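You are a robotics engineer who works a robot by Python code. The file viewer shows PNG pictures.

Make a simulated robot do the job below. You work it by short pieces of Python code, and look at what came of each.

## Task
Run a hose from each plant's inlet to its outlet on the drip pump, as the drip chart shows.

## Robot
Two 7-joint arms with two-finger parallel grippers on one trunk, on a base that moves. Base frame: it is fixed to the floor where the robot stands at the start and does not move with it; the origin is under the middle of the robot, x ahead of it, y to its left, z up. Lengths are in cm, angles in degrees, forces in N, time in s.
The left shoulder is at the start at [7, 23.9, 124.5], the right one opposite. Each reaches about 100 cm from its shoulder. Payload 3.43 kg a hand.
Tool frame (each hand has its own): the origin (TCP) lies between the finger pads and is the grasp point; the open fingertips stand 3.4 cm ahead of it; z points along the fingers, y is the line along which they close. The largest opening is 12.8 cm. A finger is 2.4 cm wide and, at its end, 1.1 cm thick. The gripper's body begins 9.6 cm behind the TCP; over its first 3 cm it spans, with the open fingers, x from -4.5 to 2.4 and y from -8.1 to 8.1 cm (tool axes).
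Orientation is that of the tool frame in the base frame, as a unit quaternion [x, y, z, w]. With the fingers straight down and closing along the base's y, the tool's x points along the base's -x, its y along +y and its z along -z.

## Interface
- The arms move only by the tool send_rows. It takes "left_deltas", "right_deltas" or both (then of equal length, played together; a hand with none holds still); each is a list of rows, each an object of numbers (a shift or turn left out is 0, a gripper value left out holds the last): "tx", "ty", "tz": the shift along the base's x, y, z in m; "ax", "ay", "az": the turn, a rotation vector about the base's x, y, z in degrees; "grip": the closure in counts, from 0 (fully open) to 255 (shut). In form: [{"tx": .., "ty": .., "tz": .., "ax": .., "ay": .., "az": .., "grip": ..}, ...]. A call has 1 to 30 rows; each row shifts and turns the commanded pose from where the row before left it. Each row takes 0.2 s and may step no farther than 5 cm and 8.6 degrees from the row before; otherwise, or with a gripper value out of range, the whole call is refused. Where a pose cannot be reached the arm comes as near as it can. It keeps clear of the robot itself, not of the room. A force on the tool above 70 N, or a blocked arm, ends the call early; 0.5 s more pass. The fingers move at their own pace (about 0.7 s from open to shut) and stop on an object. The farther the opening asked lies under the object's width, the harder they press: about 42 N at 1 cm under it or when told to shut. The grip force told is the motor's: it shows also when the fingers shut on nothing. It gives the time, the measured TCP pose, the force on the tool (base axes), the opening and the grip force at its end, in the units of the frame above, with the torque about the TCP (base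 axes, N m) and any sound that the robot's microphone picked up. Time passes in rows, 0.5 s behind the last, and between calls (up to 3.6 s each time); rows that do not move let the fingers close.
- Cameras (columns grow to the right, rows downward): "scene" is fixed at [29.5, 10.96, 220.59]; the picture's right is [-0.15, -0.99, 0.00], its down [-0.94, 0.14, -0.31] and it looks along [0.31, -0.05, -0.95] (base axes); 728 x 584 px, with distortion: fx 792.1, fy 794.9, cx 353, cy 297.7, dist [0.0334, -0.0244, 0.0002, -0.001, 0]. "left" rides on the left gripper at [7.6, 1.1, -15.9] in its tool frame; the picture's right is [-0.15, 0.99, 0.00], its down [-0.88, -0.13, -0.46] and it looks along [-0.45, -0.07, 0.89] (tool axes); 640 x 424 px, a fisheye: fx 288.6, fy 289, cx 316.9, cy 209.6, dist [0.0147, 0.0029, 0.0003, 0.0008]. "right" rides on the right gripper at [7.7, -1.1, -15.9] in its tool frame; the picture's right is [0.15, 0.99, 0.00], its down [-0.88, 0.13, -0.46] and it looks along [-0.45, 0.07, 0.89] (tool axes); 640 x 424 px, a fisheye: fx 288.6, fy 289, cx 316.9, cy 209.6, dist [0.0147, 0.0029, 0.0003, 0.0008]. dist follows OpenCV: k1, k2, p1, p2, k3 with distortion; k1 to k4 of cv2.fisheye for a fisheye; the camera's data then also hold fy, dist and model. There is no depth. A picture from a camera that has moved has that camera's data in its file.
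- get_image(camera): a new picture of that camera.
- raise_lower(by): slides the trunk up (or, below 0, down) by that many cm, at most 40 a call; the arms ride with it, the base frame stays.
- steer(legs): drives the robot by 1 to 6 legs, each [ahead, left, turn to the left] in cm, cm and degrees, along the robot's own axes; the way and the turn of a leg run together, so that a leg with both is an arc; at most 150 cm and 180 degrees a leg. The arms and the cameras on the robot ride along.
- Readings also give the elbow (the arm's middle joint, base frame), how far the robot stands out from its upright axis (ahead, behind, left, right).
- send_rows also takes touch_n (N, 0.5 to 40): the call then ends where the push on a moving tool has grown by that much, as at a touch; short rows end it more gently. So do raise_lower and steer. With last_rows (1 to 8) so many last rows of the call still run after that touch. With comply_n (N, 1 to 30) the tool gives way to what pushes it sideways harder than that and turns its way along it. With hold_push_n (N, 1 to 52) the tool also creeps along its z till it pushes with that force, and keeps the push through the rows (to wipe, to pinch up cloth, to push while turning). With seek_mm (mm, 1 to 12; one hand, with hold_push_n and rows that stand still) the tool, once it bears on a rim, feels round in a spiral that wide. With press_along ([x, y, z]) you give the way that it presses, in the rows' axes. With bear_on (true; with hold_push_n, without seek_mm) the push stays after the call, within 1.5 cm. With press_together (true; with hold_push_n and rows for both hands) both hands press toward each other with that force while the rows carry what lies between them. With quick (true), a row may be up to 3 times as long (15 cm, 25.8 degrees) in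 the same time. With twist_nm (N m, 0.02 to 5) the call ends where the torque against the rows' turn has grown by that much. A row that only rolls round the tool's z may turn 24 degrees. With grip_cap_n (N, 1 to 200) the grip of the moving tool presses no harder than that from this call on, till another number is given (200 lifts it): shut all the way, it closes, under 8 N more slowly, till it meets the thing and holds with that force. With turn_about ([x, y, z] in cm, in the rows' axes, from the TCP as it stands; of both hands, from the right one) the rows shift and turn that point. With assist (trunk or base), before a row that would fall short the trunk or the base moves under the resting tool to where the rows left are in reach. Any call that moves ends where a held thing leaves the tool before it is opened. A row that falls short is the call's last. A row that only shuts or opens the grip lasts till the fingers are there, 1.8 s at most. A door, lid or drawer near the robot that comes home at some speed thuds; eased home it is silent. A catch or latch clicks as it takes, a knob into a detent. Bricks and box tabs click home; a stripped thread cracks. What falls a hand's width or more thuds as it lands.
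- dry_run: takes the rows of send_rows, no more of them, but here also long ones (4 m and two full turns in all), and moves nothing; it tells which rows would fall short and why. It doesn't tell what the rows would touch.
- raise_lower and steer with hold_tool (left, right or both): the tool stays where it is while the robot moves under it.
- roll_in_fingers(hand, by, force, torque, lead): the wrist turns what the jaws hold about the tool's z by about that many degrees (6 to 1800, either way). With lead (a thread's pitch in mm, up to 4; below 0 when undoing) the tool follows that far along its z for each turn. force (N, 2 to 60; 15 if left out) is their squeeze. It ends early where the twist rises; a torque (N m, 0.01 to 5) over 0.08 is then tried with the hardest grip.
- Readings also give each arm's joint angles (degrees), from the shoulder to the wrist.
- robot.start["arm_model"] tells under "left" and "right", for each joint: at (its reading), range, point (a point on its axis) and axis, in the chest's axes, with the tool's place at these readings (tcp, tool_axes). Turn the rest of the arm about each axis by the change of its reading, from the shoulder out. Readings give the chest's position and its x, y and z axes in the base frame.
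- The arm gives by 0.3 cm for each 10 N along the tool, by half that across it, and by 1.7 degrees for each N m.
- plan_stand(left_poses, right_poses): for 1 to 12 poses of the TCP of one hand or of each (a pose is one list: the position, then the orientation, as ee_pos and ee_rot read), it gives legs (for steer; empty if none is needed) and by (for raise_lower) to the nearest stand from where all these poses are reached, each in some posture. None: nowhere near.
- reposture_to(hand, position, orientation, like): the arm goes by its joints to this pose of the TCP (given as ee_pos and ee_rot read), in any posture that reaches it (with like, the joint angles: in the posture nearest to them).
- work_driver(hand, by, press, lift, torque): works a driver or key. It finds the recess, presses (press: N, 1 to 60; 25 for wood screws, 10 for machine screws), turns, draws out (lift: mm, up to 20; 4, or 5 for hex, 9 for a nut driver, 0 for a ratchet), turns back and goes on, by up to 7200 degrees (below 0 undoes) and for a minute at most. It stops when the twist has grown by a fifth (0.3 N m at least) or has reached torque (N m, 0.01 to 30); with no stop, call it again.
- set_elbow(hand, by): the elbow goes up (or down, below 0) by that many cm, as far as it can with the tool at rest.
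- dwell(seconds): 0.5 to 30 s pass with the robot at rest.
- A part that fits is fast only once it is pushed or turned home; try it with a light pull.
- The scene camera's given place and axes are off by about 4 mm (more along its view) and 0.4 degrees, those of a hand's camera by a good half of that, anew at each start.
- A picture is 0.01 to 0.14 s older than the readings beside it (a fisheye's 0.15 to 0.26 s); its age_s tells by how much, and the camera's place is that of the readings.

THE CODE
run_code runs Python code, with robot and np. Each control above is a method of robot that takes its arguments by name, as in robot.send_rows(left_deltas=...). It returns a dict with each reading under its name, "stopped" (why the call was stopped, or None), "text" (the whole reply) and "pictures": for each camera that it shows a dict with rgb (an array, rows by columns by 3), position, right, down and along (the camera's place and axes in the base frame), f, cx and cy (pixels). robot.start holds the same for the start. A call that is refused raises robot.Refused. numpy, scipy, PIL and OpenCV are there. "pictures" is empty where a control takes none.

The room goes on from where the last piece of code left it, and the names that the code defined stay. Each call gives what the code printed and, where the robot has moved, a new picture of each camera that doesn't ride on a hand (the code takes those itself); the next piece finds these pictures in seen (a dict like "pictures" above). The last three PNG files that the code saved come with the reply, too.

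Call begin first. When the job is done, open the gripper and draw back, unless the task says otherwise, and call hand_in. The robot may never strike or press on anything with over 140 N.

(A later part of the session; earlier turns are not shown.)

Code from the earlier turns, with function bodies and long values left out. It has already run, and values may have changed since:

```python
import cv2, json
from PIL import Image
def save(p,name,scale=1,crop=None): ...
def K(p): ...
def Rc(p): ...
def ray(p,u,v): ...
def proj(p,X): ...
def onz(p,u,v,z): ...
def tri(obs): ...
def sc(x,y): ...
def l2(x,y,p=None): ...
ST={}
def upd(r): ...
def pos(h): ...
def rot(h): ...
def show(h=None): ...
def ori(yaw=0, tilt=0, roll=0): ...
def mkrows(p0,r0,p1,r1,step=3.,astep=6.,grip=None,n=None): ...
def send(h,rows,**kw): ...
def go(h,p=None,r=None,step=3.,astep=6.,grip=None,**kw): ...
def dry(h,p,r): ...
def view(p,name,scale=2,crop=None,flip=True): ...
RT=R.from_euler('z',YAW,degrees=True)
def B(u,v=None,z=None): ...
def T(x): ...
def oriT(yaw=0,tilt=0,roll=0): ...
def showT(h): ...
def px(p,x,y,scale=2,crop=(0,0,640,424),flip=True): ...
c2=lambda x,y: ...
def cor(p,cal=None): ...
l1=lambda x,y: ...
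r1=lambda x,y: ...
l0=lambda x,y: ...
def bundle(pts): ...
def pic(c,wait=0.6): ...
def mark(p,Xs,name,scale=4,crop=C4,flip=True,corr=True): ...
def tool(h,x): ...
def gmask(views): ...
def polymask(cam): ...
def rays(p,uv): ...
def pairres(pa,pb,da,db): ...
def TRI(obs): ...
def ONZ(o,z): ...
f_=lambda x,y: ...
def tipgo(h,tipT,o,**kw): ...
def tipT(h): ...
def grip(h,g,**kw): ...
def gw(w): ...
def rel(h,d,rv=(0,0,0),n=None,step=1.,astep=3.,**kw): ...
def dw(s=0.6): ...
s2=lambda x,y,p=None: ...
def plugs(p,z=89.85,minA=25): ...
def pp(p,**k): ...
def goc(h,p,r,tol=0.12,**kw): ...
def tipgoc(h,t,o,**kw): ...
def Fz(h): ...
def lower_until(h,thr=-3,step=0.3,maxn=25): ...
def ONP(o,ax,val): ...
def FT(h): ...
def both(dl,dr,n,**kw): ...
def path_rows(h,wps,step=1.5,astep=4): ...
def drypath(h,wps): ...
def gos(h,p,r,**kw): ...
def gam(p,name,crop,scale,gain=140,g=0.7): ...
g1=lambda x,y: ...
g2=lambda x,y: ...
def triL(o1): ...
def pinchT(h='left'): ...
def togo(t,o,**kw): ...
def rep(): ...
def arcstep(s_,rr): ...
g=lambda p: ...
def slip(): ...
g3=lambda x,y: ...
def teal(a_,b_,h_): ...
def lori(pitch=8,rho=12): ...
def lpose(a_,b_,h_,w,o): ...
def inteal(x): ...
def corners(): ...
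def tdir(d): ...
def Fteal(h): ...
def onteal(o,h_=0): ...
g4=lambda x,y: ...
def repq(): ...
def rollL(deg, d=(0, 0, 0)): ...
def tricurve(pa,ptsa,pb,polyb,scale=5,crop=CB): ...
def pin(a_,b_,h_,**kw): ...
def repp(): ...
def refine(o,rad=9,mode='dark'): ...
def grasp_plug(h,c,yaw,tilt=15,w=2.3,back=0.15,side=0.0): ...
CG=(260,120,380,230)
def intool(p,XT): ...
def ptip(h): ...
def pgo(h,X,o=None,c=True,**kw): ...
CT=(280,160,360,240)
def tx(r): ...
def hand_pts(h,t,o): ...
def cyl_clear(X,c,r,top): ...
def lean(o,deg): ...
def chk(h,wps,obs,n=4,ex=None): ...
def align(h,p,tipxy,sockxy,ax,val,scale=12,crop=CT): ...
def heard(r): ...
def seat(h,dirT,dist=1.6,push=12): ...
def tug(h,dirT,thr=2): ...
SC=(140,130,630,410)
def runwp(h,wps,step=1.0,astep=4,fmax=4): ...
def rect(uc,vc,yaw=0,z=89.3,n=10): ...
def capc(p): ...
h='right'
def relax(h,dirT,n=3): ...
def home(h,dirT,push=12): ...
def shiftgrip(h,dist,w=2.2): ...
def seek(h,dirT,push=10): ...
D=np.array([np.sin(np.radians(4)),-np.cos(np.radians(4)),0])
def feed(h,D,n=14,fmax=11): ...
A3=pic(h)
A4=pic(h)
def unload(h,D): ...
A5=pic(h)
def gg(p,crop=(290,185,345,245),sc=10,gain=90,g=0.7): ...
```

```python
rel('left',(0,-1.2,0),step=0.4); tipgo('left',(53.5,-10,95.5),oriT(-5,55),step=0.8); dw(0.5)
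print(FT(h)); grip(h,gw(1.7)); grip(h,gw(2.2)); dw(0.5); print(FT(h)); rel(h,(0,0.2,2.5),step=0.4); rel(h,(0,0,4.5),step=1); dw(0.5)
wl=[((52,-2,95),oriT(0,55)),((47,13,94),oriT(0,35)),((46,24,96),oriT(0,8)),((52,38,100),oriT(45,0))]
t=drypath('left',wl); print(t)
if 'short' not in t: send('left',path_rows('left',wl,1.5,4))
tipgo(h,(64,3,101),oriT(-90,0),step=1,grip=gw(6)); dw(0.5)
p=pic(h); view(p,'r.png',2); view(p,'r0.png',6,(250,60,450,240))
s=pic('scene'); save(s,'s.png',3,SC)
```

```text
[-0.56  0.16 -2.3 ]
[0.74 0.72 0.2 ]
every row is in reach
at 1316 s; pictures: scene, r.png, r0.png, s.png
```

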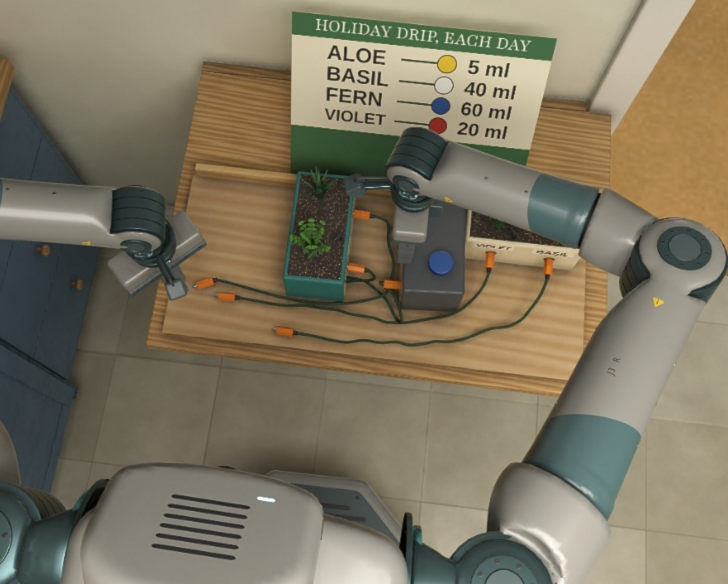

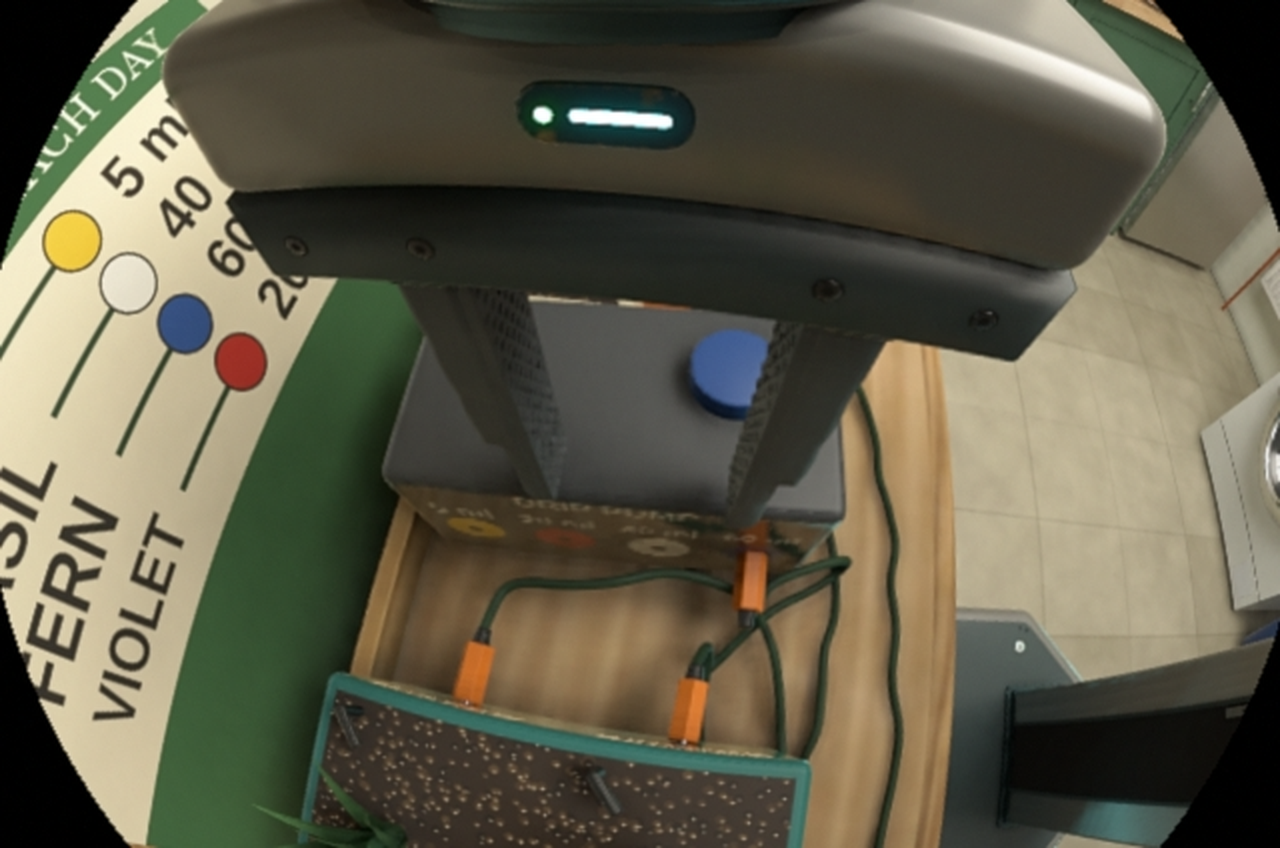

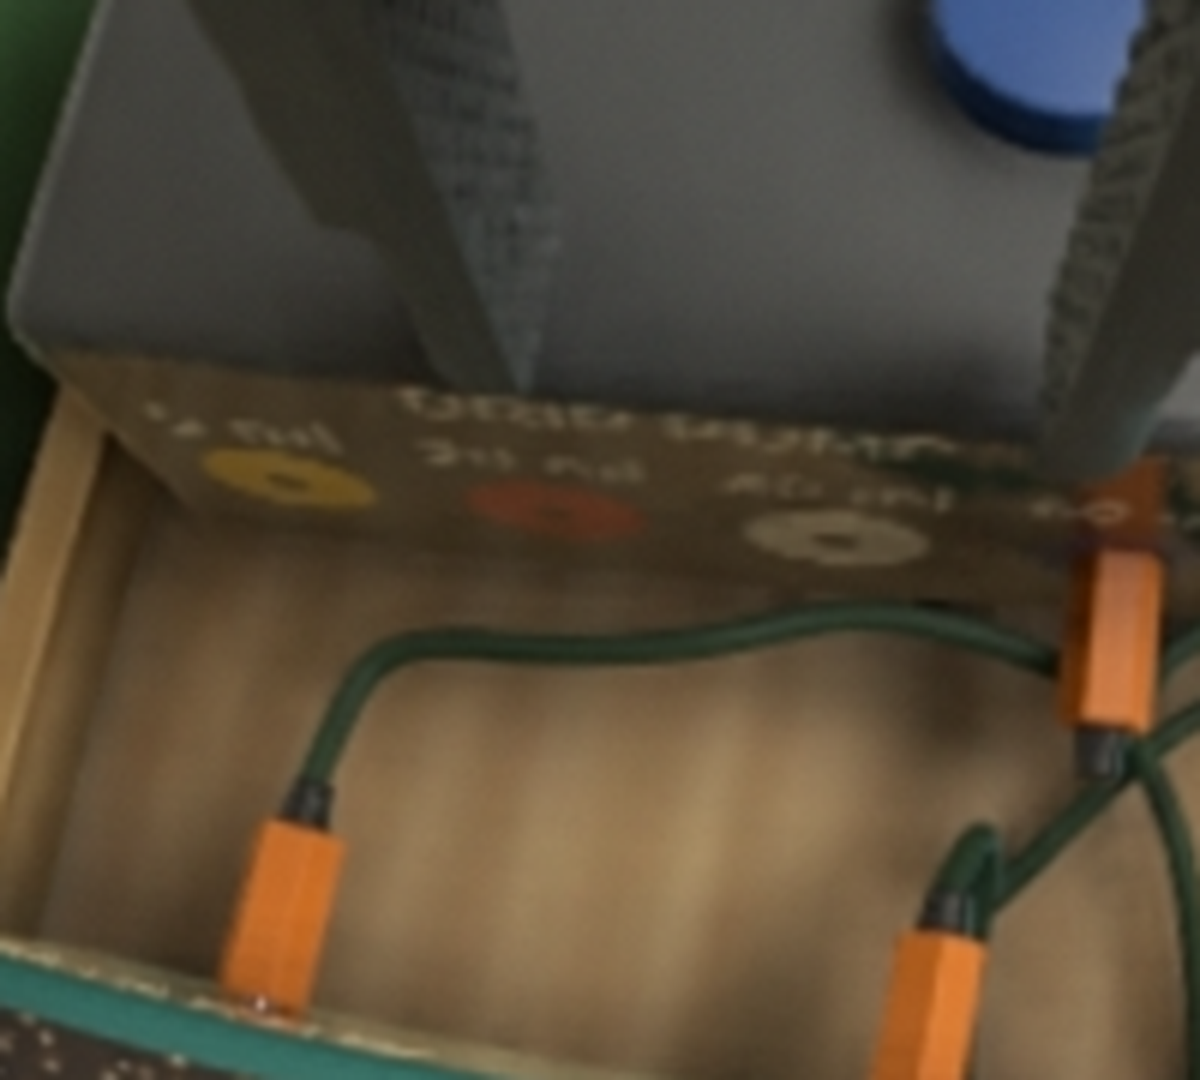

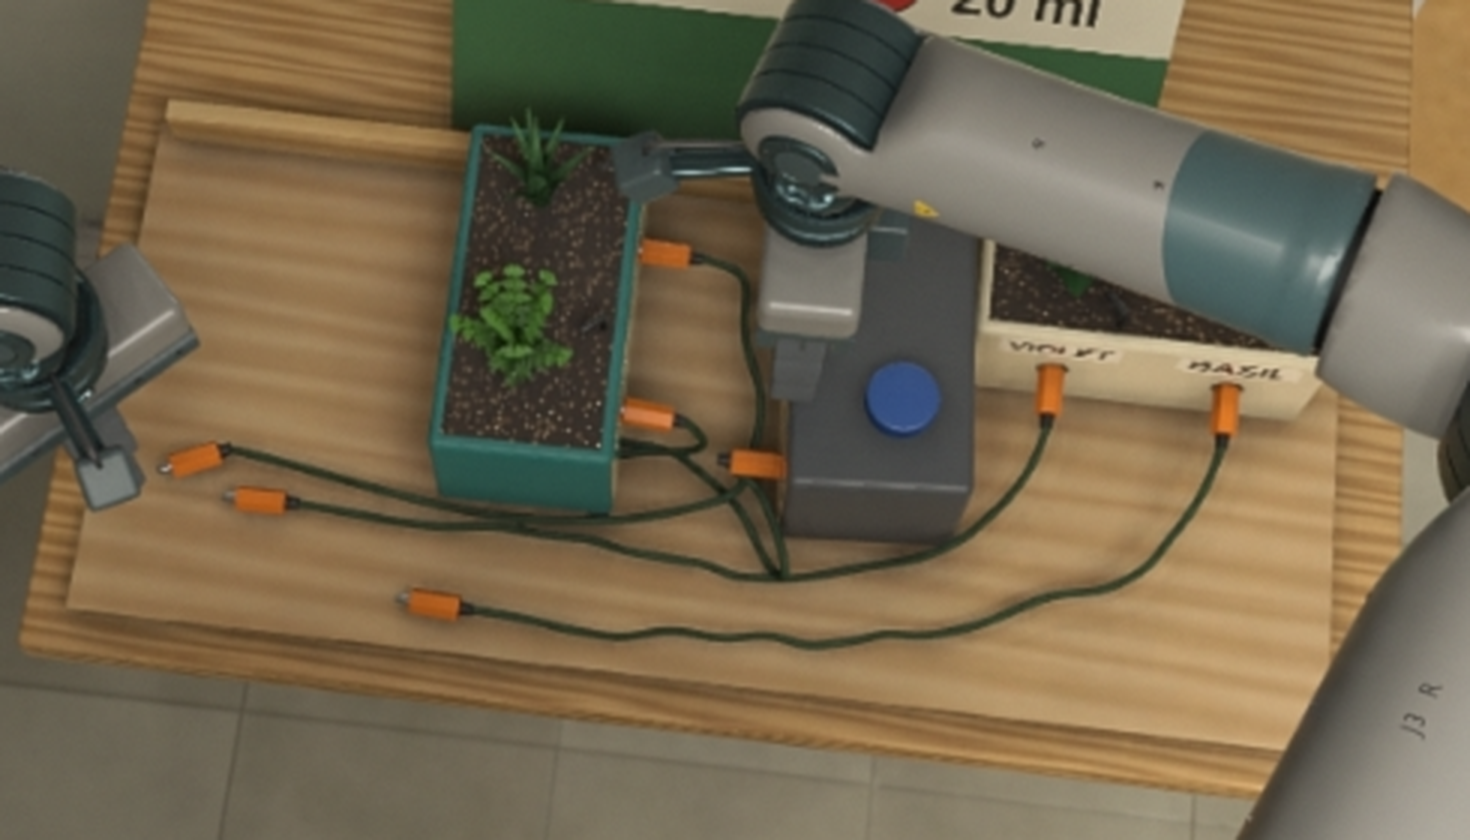

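```python
pf=[o_ for o_ in plugs(p,z=93.8) if abs(o_['c'][0]-61.2)<1.2 and o_['c'][1]>9]; pa_=[o_ for o_ in plugs(p,z=93.4) if abs(o_['c'][0]-71.2)<1.2 and o_['c'][1]>9]; print(pf,pa_)
ol=oriT(90,-45)
wl=[((60,34,100),oriT(90,-10)),((66.2,30,96),ol),((66.2,25,94),ol)]
t=drypath('left',wl+[((66.2,23,94),ol)]); print(t)
if 'short' not in t:
    grip('left',gw(9)); send('left',path_rows('left',wl,1.2,4)); dw(0.5); showT('left')
    rel('left',(0,-2.2,0),step=0.15,touch_n=2); dw(0.5); showT('left'); print(tipT('left'))
q_=pic('left'); view(q_,'l.png',2)
```

```text
[{'c': array([61.05, 10.51, 93.8 ]), 'ang': np.float64(90.2), 'size': array([2.73, 1.3 ]), 'A': 446, 'px': array([294.99,  68.04])}] [{'c': array([71.02, 10.59, 93.4 ]), 'ang': np.float64(88.9), 'size': array([2.82, 1.45]), 'A': 443, 'px': array([402.61,  87.  ])}]
every row is in reach
left T [66.32 27.66 96.63] z [-0.   -0.71 -0.71] x [-0.   -0.71  0.71] F [-0.12  1.21  0.5 ] Tq [ 0.03 -0.01 -0.02] w 8.99 gf 0.1 
   q [65.4, 42.1, -89.9, 88.7, -67.3, 44.5, -63.7] elbT [ 42.36  66.45 123.94] 
stopped: stopped in row 15 (left hand): the force on the tool changed by as much as was asked; the commanded pose now lies on the row's line, as far along as the tool got
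left T [66.03 25.72 96.44] z [-0.   -0.71 -0.71] x [-0.   -0.71  0.71] F [-0.06 -0.53 -0.1 ] Tq [0.02 0.01 0.01] w 8.99 gf 0.1 
   q [66.4, 40.4, -91.7, 89.1, -68.2, 42.6, -61.4] elbT [ 43.52  65.47 124.43] 
[66.03 23.32 94.03]
at 1328 s; pictures: scene, l.png
```

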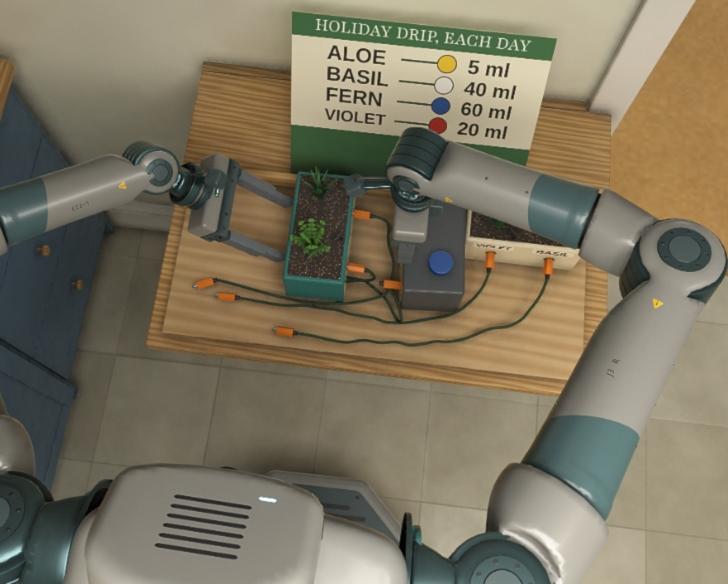

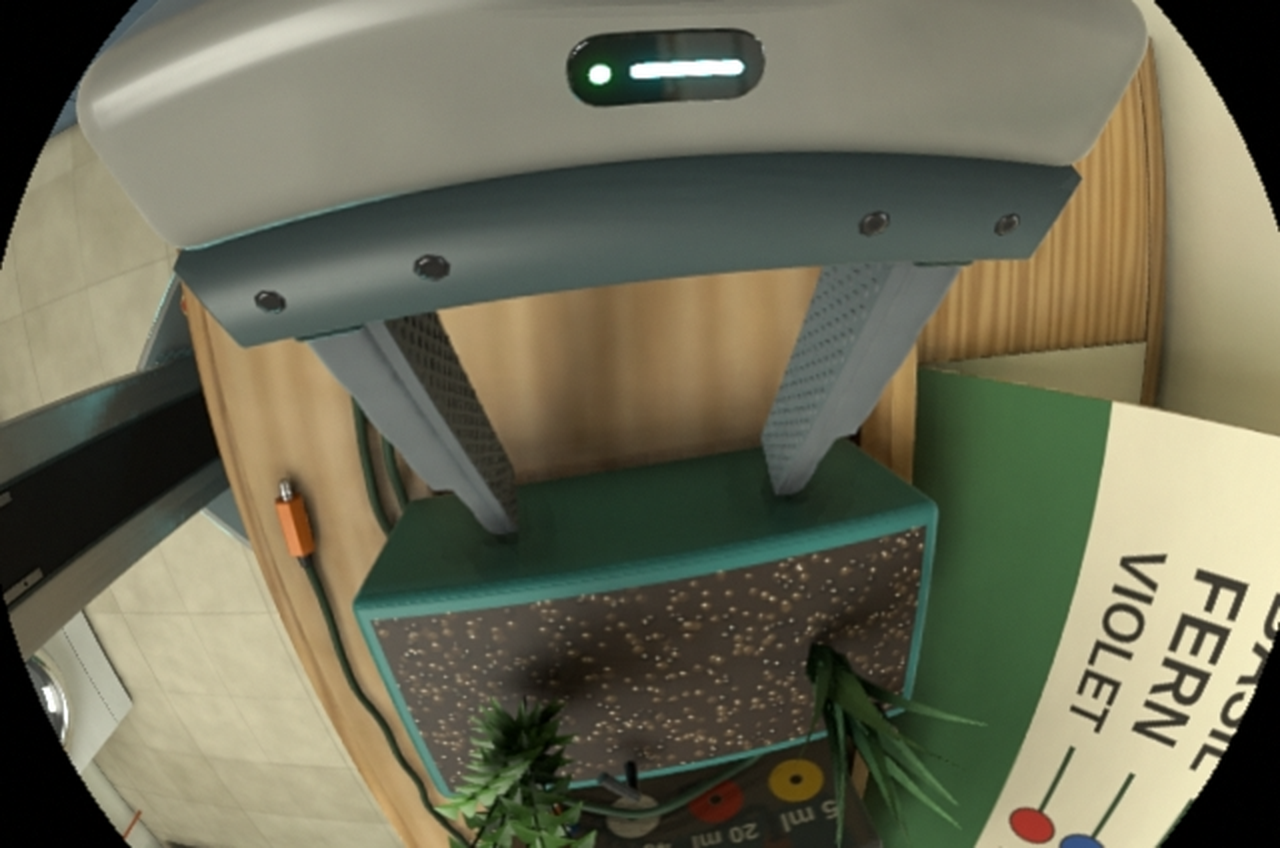

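```python
o=oriT(-90,0)
tipgo(h,(61.05,10.3,99.5),o,step=1,grip=gw(2.5)); dw(0.5); tipgoc(h,(61.05,10.3,96.5),o,step=0.5,touch_n=3); dw(0.5)
p1=pic(h); view(p1,'r0.png',10,CG)
rel(h,np.array([61.05,10.3,93.3])-tipT(h),step=0.35,touch_n=3); dw(0.5); print(tipT(h),FT(h))
p1=pic(h); view(p1,'r.png',10,CG)
```

```text
[61.14 10.33 93.45] [ 0.55  0.25 -0.3 ]
at 1338 s; pictures: scene, r0.png, r.png
```

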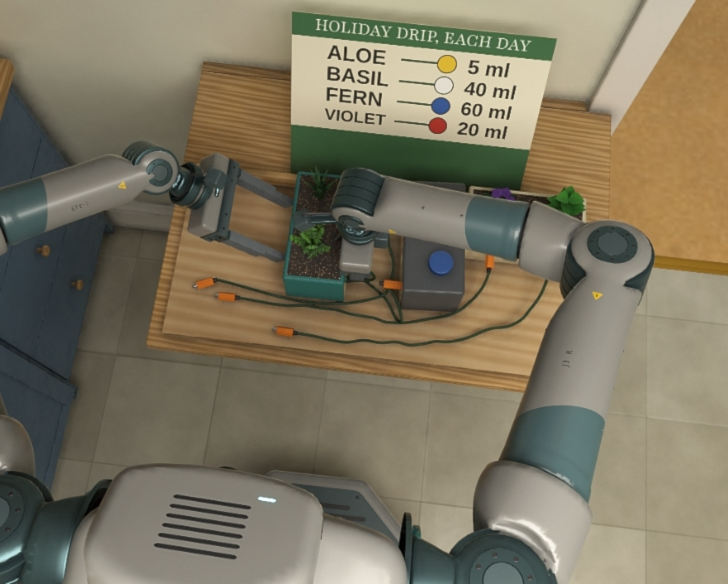

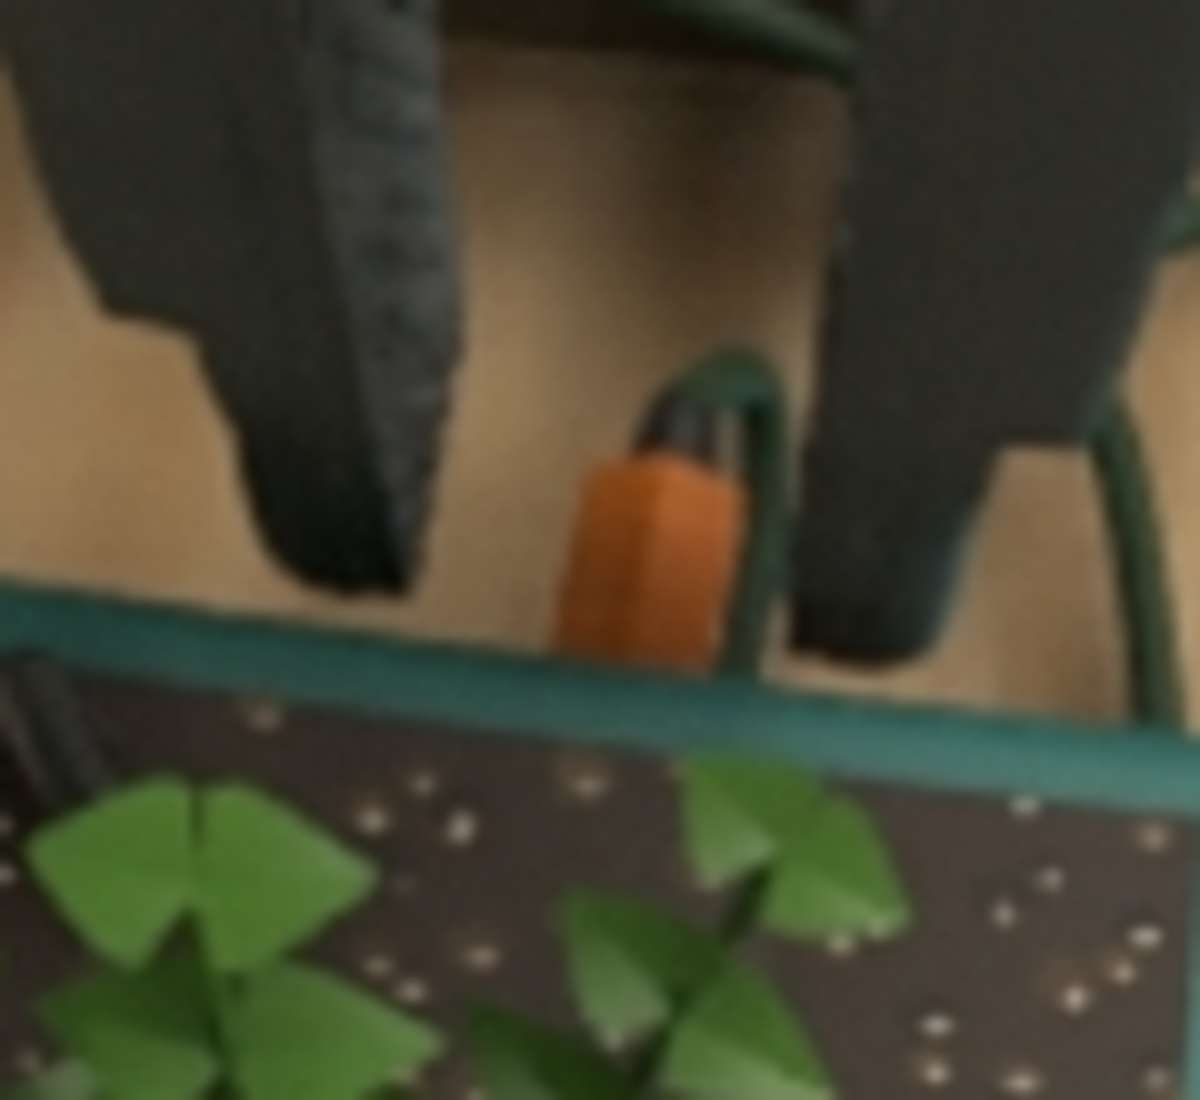

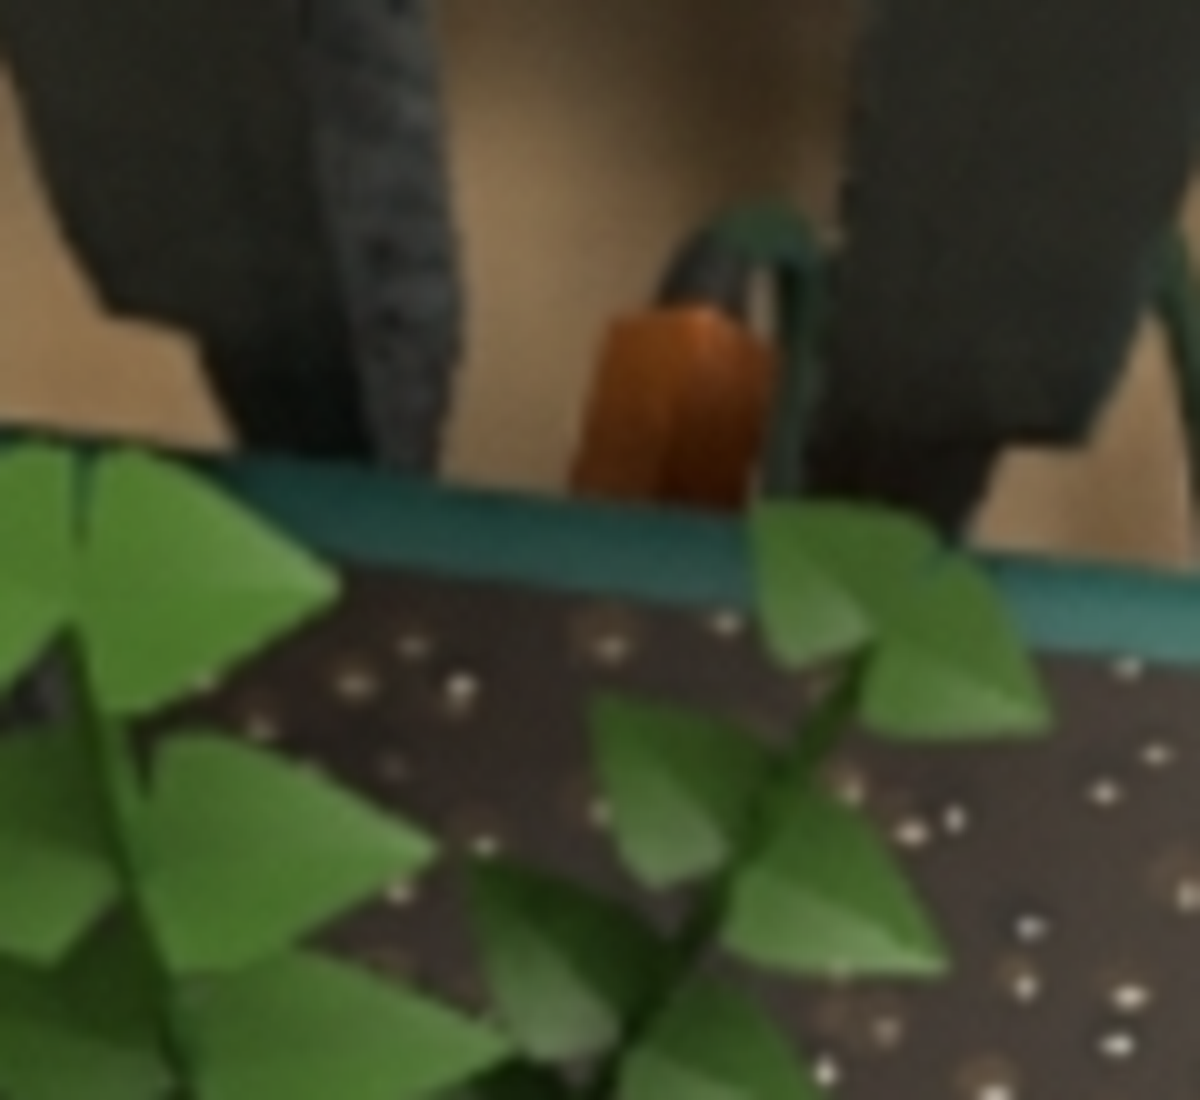

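```python
rel(h,(-0.3,0,-0.15),n=2); dw(0.5); print(tipT(h))
grip(h,gw(1.7)); grip(h,255); dw(0.5); print(ST[h+'_width'],FT(h))
DV=np.array([0,1.,0]); relax(h,DV); pa=pic(h); t0=tipT(h).copy()
feed(h,DV,14,18); pb=pic(h); print('went',tipT(h)-t0)
unload(h,DV); pc=pic(h)
Image.fromarray(np.hstack([gg(x,(295,160,345,220),8,130) for x in (pa,pb,pc)])).save('r.png')
```

```text
[60.86 10.39 93.24]
1.17 [ 1.06 -0.86 -0.1 ]
relaxed [-0.25  0.55  0.4 ]
[61.09  7.86 93.65] [-0.76 -2.17  2.9 ] [ 0.05  0.01 -0.03] other [-0.59  0.26 -0.2 ] []
[61.09  7.86 93.68] [-0.08 -2.4   1.3 ] [-0.03  0.05 -0.02] other [-0.59  0.26 -0.3 ] []
[61.08  7.88 93.69] [ 0.28 -3.76  0.2 ] [-0.1   0.03 -0.04] other [-0.73  0.01  0.2 ] []
[61.04  7.94 93.59] [ 0.3  -6.54  1.1 ] [-0.18  0.   -0.01] other [ 0.03  1.04 -1.2 ] []
[61.03  7.97 93.6 ] [ 0.48 -8.36  1.1 ] [-0.19 -0.02 -0.04] other [ 0.38  1.66 -0.7 ] []
[61.1   7.96 93.67] [  0.15 -10.21   3.6 ] [-0.22 -0.03 -0.03] other [-0.2  1.5 -0.5] []
[61.12  7.98 93.68] [ -1.39 -11.04   3.6 ] [-0.24  0.07  0.  ] other [ 0.23  2.24 -0.4 ] []
[61.06  8.09 93.71] [ -0.12 -10.38   1.  ] [-0.35  0.02  0.01] other [ 0.21  3.47 -0.6 ] []
[61.06  8.1  93.71] [ -0.94 -13.5    3.1 ] [-0.35  0.05 -0.03] other [ 0.95  4.19 -0.9 ] []
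[61.04  8.08 93.7 ] [ -2.09 -15.37   2.3 ] [-0.51  0.04  0.02] other [-0.29  4.17  0.3 ] []
[61.04  8.08 93.7 ] [ -0.65 -16.12   1.1 ] [-0.48  0.05  0.07] other [-0.3   4.99  0.2 ] []
[60.92  8.28 93.7 ] [ -2.82 -18.46  -0.3 ] [-0.61  0.07  0.05] other [1.03 7.73 0.3 ] []
went [-0.17  0.42 -0.05]
unloaded [ 0.36 -2.49 -1.8 ]
at 1359 s; pictures: scene, r.png
```

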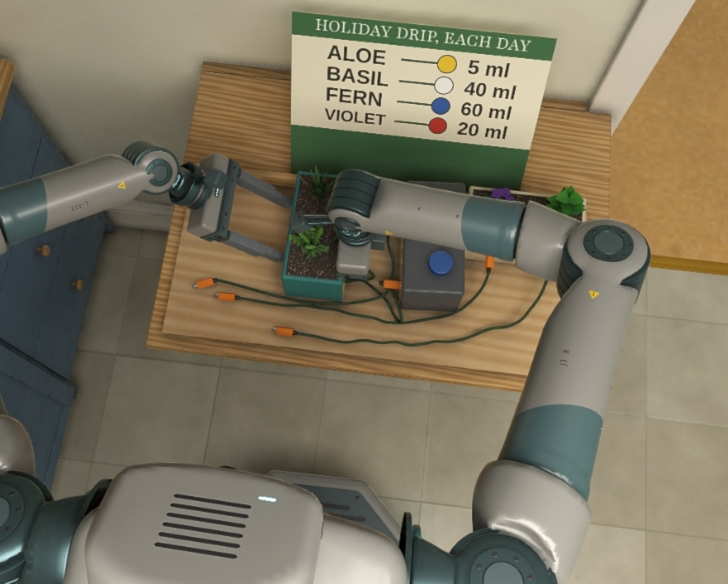

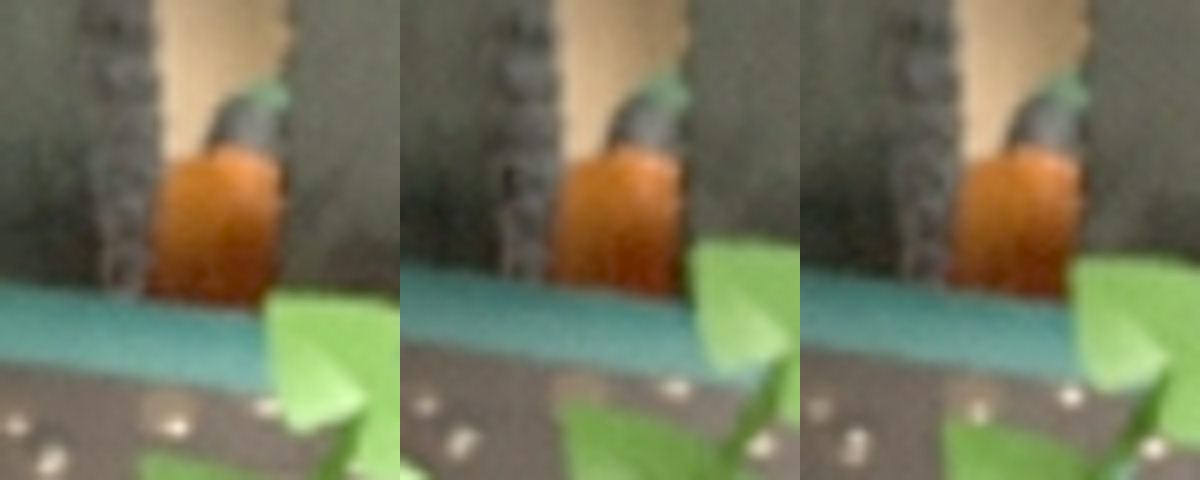

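```python
relax(h,DV); grip(h,gw(1.7)); grip(h,gw(2.5)); dw(0.5); rel(h,(0,-0.3,3.5),step=0.6); 
tipgoc(h,(70.85,10.3,96.5),o,step=1); dw(0.5)
rel(h,np.array([70.85,10.35,92.9])-tipT(h),step=0.35,touch_n=3); dw(0.5); print(tipT(h),FT(h))
p1=pic(h); view(p1,'r.png',10,CG)
```

```text
relaxed [ 0.13 -3.18 -1.  ]
[70.64 10.23 93.08] [ 0.44 -0.09  0.2 ]
at 1373 s; pictures: scene, r.png
```

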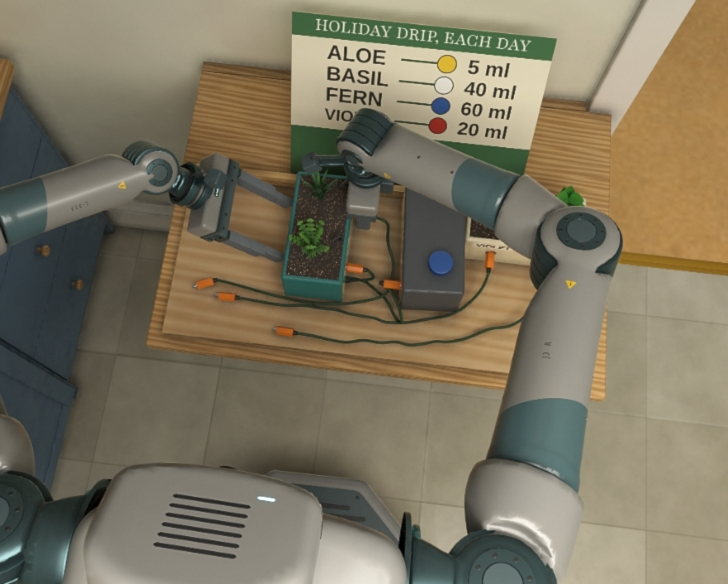

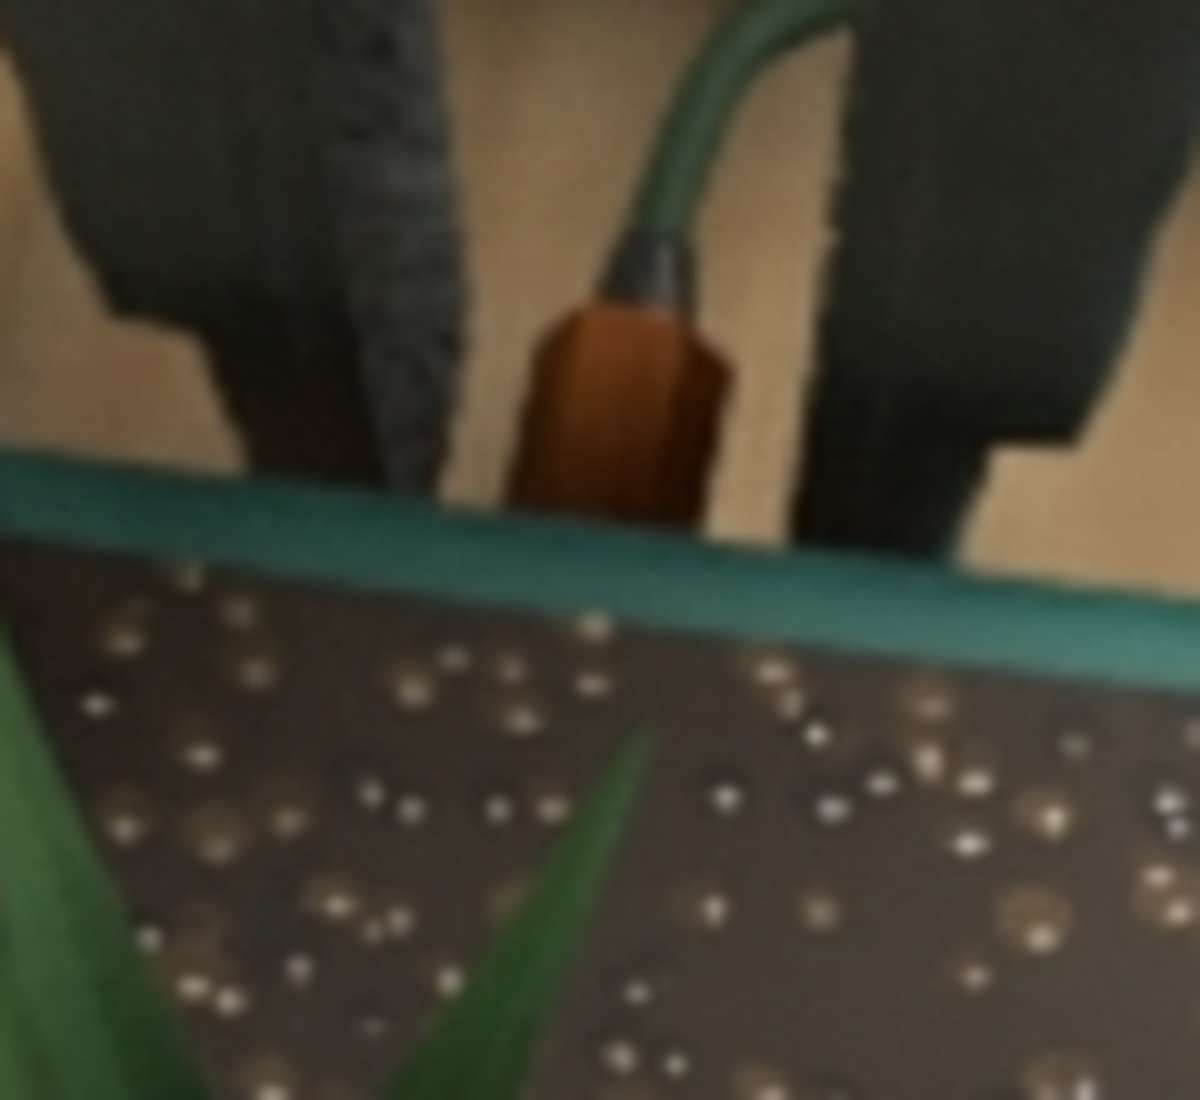

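```python
rel(h,(0,0,-0.15),n=1); grip(h,gw(1.8)); grip(h,255); dw(0.5); print(ST[h+'_width'],FT(h))
relax(h,DV); pa=pic(h); t0=tipT(h).copy()
feed(h,DV,14,18); pb=pic(h); print('went',tipT(h)-t0)
unload(h,DV); pc=pic(h); relax(h,DV)
Image.fromarray(np.hstack([gg(x,(295,160,345,220),8,130) for x in (pa,pb,pc)])).save('r.png')
grip(h,gw(1.8)); grip(h,gw(2.5)); dw(0.5); rel(h,(0,-0.3,3.5),step=0.6); rel(h,(0,0,4),step=1)
tipgo(h,(66,3.5,100.5),o,step=1,grip=gw(6)); dw(0.5)
p=pic(h); view(p,'r0.png',8,(270,30,440,130))
```

```text
1.35 [2.25 0.5  0.1 ]
relaxed [ 0.63 -1.18  0.4 ]
[71.07  7.88 93.14] [-0.78 -4.04  1.5 ] [-0.12  0.01  0.01] other [-0.7   1.47  0.  ] []
[71.07  7.9  93.14] [-1.61 -3.64 -0.5 ] [-0.11  0.    0.02] other [-0.36  2.49 -0.3 ] []
[71.08  7.9  93.14] [-1.4  -6.38 -0.3 ] [-0.12  0.02  0.02] other [-0.03  2.06 -1.5 ] []
[71.06  8.   93.13] [-0.4  -7.77 -0.4 ] [-0.23 -0.04  0.02] other [0.05 4.05 0.6 ] []
[71.03  7.97 93.17] [-0.08 -9.75  0.2 ] [-0.24  0.01  0.01] other [-0.82  3.82 -0.7 ] []
[71.03  7.97 93.17] [-1.28 -8.73  1.  ] [-0.24  0.06 -0.02] other [-0.02  2.79  0.5 ] []
[71.05  8.1  93.11] [ -3.03 -10.34   0.7 ] [-0.31  0.05  0.09] other [-0.67  5.2   1.1 ] []
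[71.02  8.1  93.12] [  0.82 -11.17   0.9 ] [-0.38 -0.03 -0.03] other [-2.63  6.34  1.2 ] []
[71.02  8.1  93.12] [  1.77 -11.64  -0.1 ] [-0.33 -0.07 -0.01] other [-2.2   5.52  0.1 ] []
[71.03  8.11 93.13] [ -0.85 -13.06   0.7 ] [-0.35 -0.   -0.02] other [-1.08  5.2  -0.1 ] []
[71.2   8.13 93.19] [ -0.46 -16.07   2.  ] [-0.49 -0.01  0.02] other [-2.16  7.29  0.5 ] []
[71.21  8.13 93.19] [ -0.73 -18.52   2.  ] [-0.48  0.02  0.05] other [-2.91  7.4   0.1 ] []
went [ 0.26  0.35 -0.05]
unloaded [ 2.   -2.05  0.9 ]
relaxed [ 0.48 -2.56  0.2 ]
at 1402 s; pictures: scene, r.png, r0.png
```

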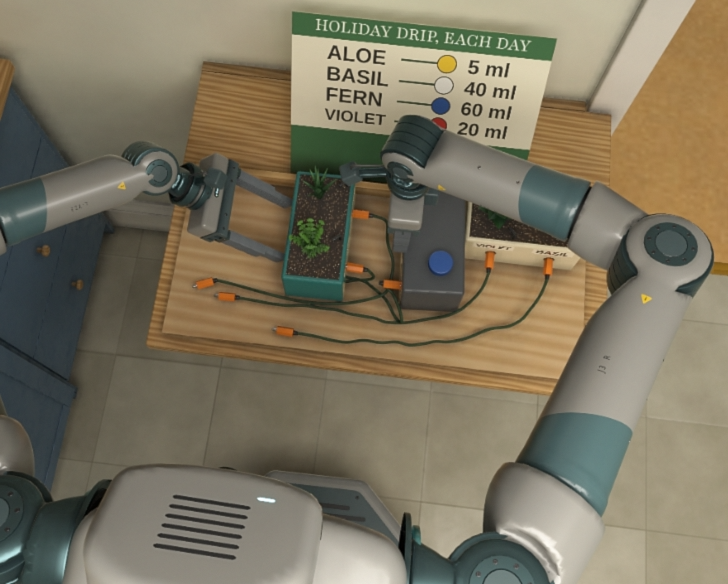

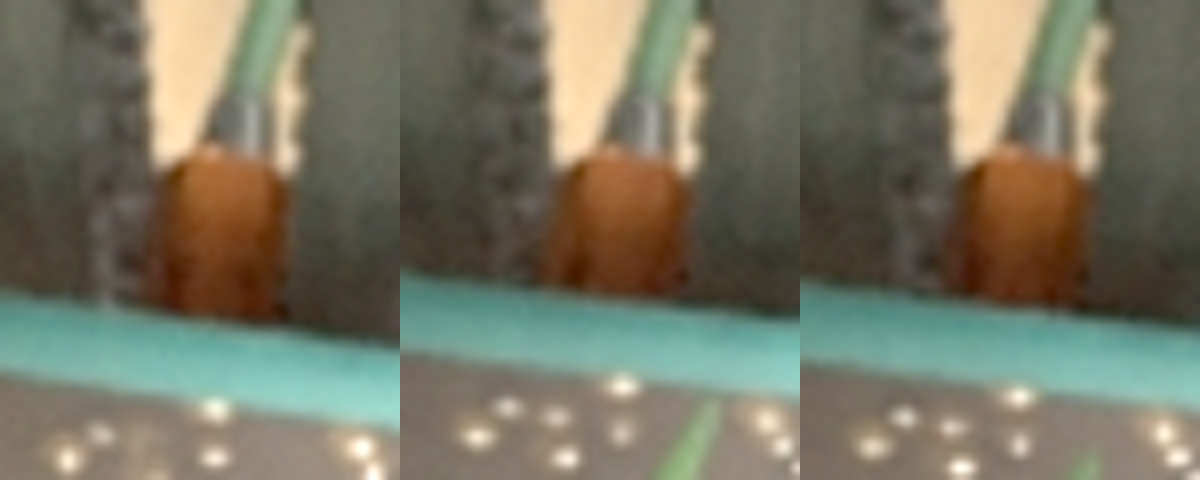

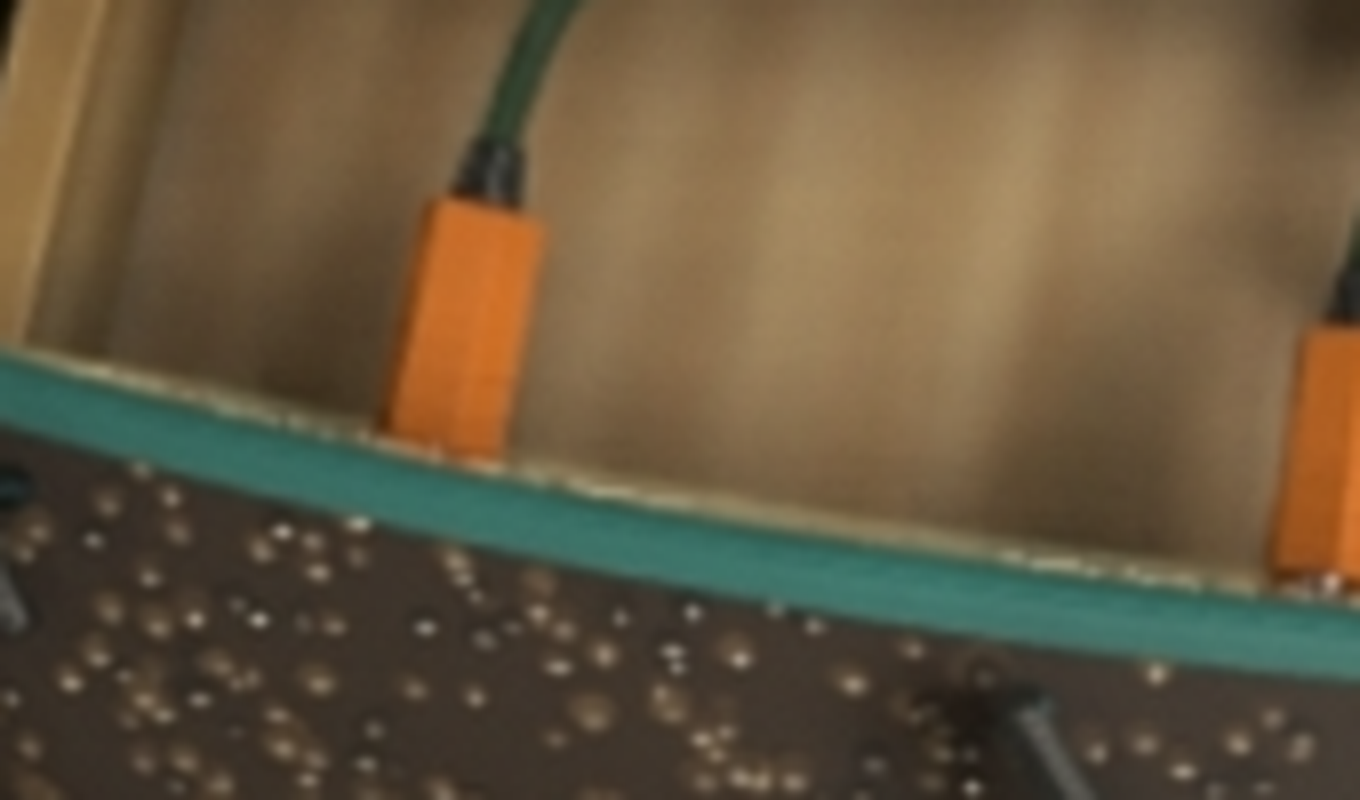

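```python
rel('left',(0,2,1),step=0.5)
wl=[((64,36,101),oriT(90,-25)),((52,56,112),oriT(45,0))]
t=drypath('left',wl); print(t)
if 'short' not in t: send('left',path_rows('left',wl,2,5))
s=pic('scene'); c4=min(plugs(s),key=lambda o_:np.hypot(*(o_['c'][:2]-[49.7,21.5]))); print(c4)
o4=lean(oriT(c4['ang'],0),8)
w=[((54,3,102),oriT(-80,0)),((47,12,100),oriT(0,0)),((c4['c'][0],c4['c'][1]-1,95),o4)]
print(drypath(h,w+[((c4['c'][0],c4['c'][1],89.4),o4)])); showT(h)
```

```text
every row is in reach
{'c': array([49.5 , 21.57, 89.85]), 'ang': np.float64(88.2), 'size': array([2.73, 1.5 ]), 'A': 138, 'px': array([284.67, 331.09])}
every row is in reach
right T [ 65.99   3.85 103.79] z [ 0.01 -0.   -1.  ] x [-0.  1. -0.] F [-0.94 -0.36  0.3 ] Tq [-0.01  0.02  0.  ] w 6.02 gf 0.1 
   q [81.7, 29.8, -95.1, 97.4, -99.1, 81.8, -21.3] elbT [ 50.02 -26.15 133.14]
at 1409 s; pictures: scene
```

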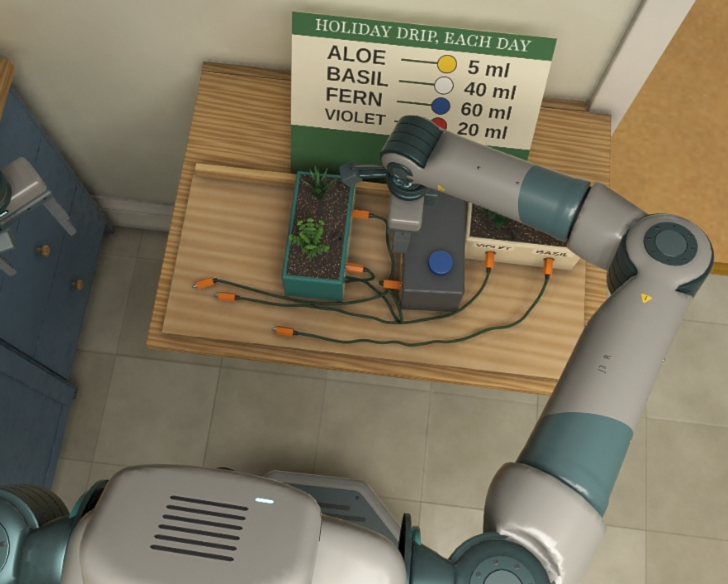

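```python
PL=[((61.2,18.1),3.5,109),((71.2,18.1),3.5,104.5)]
chk(h,w+[((c4['c'][0],c4['c'][1],89.4),o4)],PL,2)
grip(h,gw(4)); send(h,path_rows(h,w[:2],1.5,6)); dw(0.5); showT(h)
def elb(h,z=136):
    e=T(ST[h+'_elbow'])[2]
    if e<z-4: upd(robot.set_elbow(hand=h,by=float(z-e)))
elb(h); send(h,path_rows(h,w[2:],1.5,6)); dw(0.5); showT(h)
p=pic(h); view(p,'r.png',2); pp(p)
```

```text
[ 60.01   3.42 101.2 ] [np.float64(10.0), np.float64(12.9)] tip [ 60.37   1.01 101.58] 
[ 54.   3. 102.] [np.float64(9.9), np.float64(15.5)] tip [ 54.57   0.63 102.38] 
[ 50.5   7.5 101. ] [np.float64(6.1), np.float64(14.2)] tip [ 52.46   6.05 101.38] 
[ 47.  12. 100.] [np.float64(7.4), np.float64(18.3)] tip [ 49.43  12.15 100.38] 
[48.25 16.29 97.5 ] [np.float64(3.7), np.float64(13.8)] tip [49.87 18.09 97.94] 
[49.5  20.57 95.  ] [np.float64(2.1), np.float64(12.9)] tip [49.38 23.01 95.37] 
[49.5  21.07 92.2 ] [np.float64(2.1), np.float64(12.2)] tip [49.38 23.51 92.57] 
[49.5  21.57 89.4 ] [np.float64(2.1), np.float64(12.1)] tip [49.38 24.01 89.77] 
right T [ 47.05  12.05 103.47] z [-0.01 -0.   -1.  ] x [-1.    0.    0.01] F [-1.21 -0.12 -0.1 ] Tq [ 0.    0.   -0.01] w 4.04 gf 0.1 
   q [83.0, 22.0, -103.2, 125.4, -104.5, 81.3, -74.5] elbT [ 52.32 -20.87 133.18] 
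right T [49.   20.43 98.57] z [ 0.14 -0.   -0.99] x [-0.03 -1.   -0.  ] F [ 0.97  0.26 -1.  ] Tq [ 0.02  0.01 -0.01] w 4.04 gf 0.1 
   q [86.6, 6.6, -114.8, 115.9, -112.5, 72.4, -152.9] elbT [ 54.32  -9.59 134.75] 
{'c': array([63.68, 10.32, 89.85]), 'ang': np.float64(83.3), 'size': array([3.24, 0.71]), 'A': 203, 'px': array([186.03,  41.78])}
{'c': array([62.41, 10.41, 89.85]), 'ang': np.float64(85.0), 'size': array([3.13, 0.74]), 'A': 214, 'px': array([197.36,  42.14])}
{'c': array([74.82, 10.46, 89.85]), 'ang': np.float64(87.9), 'size': array([3.09, 2.47]), 'A': 386, 'px': array([106.12,  51.28])}
{'c': array([49.3 , 21.63, 89.85]), 'ang': np.float64(83.1), 'size': array([2.93, 1.28]), 'A': 422, 'px': array([323.13, 174.04])}
at 1420 s; pictures: scene, r.png
```

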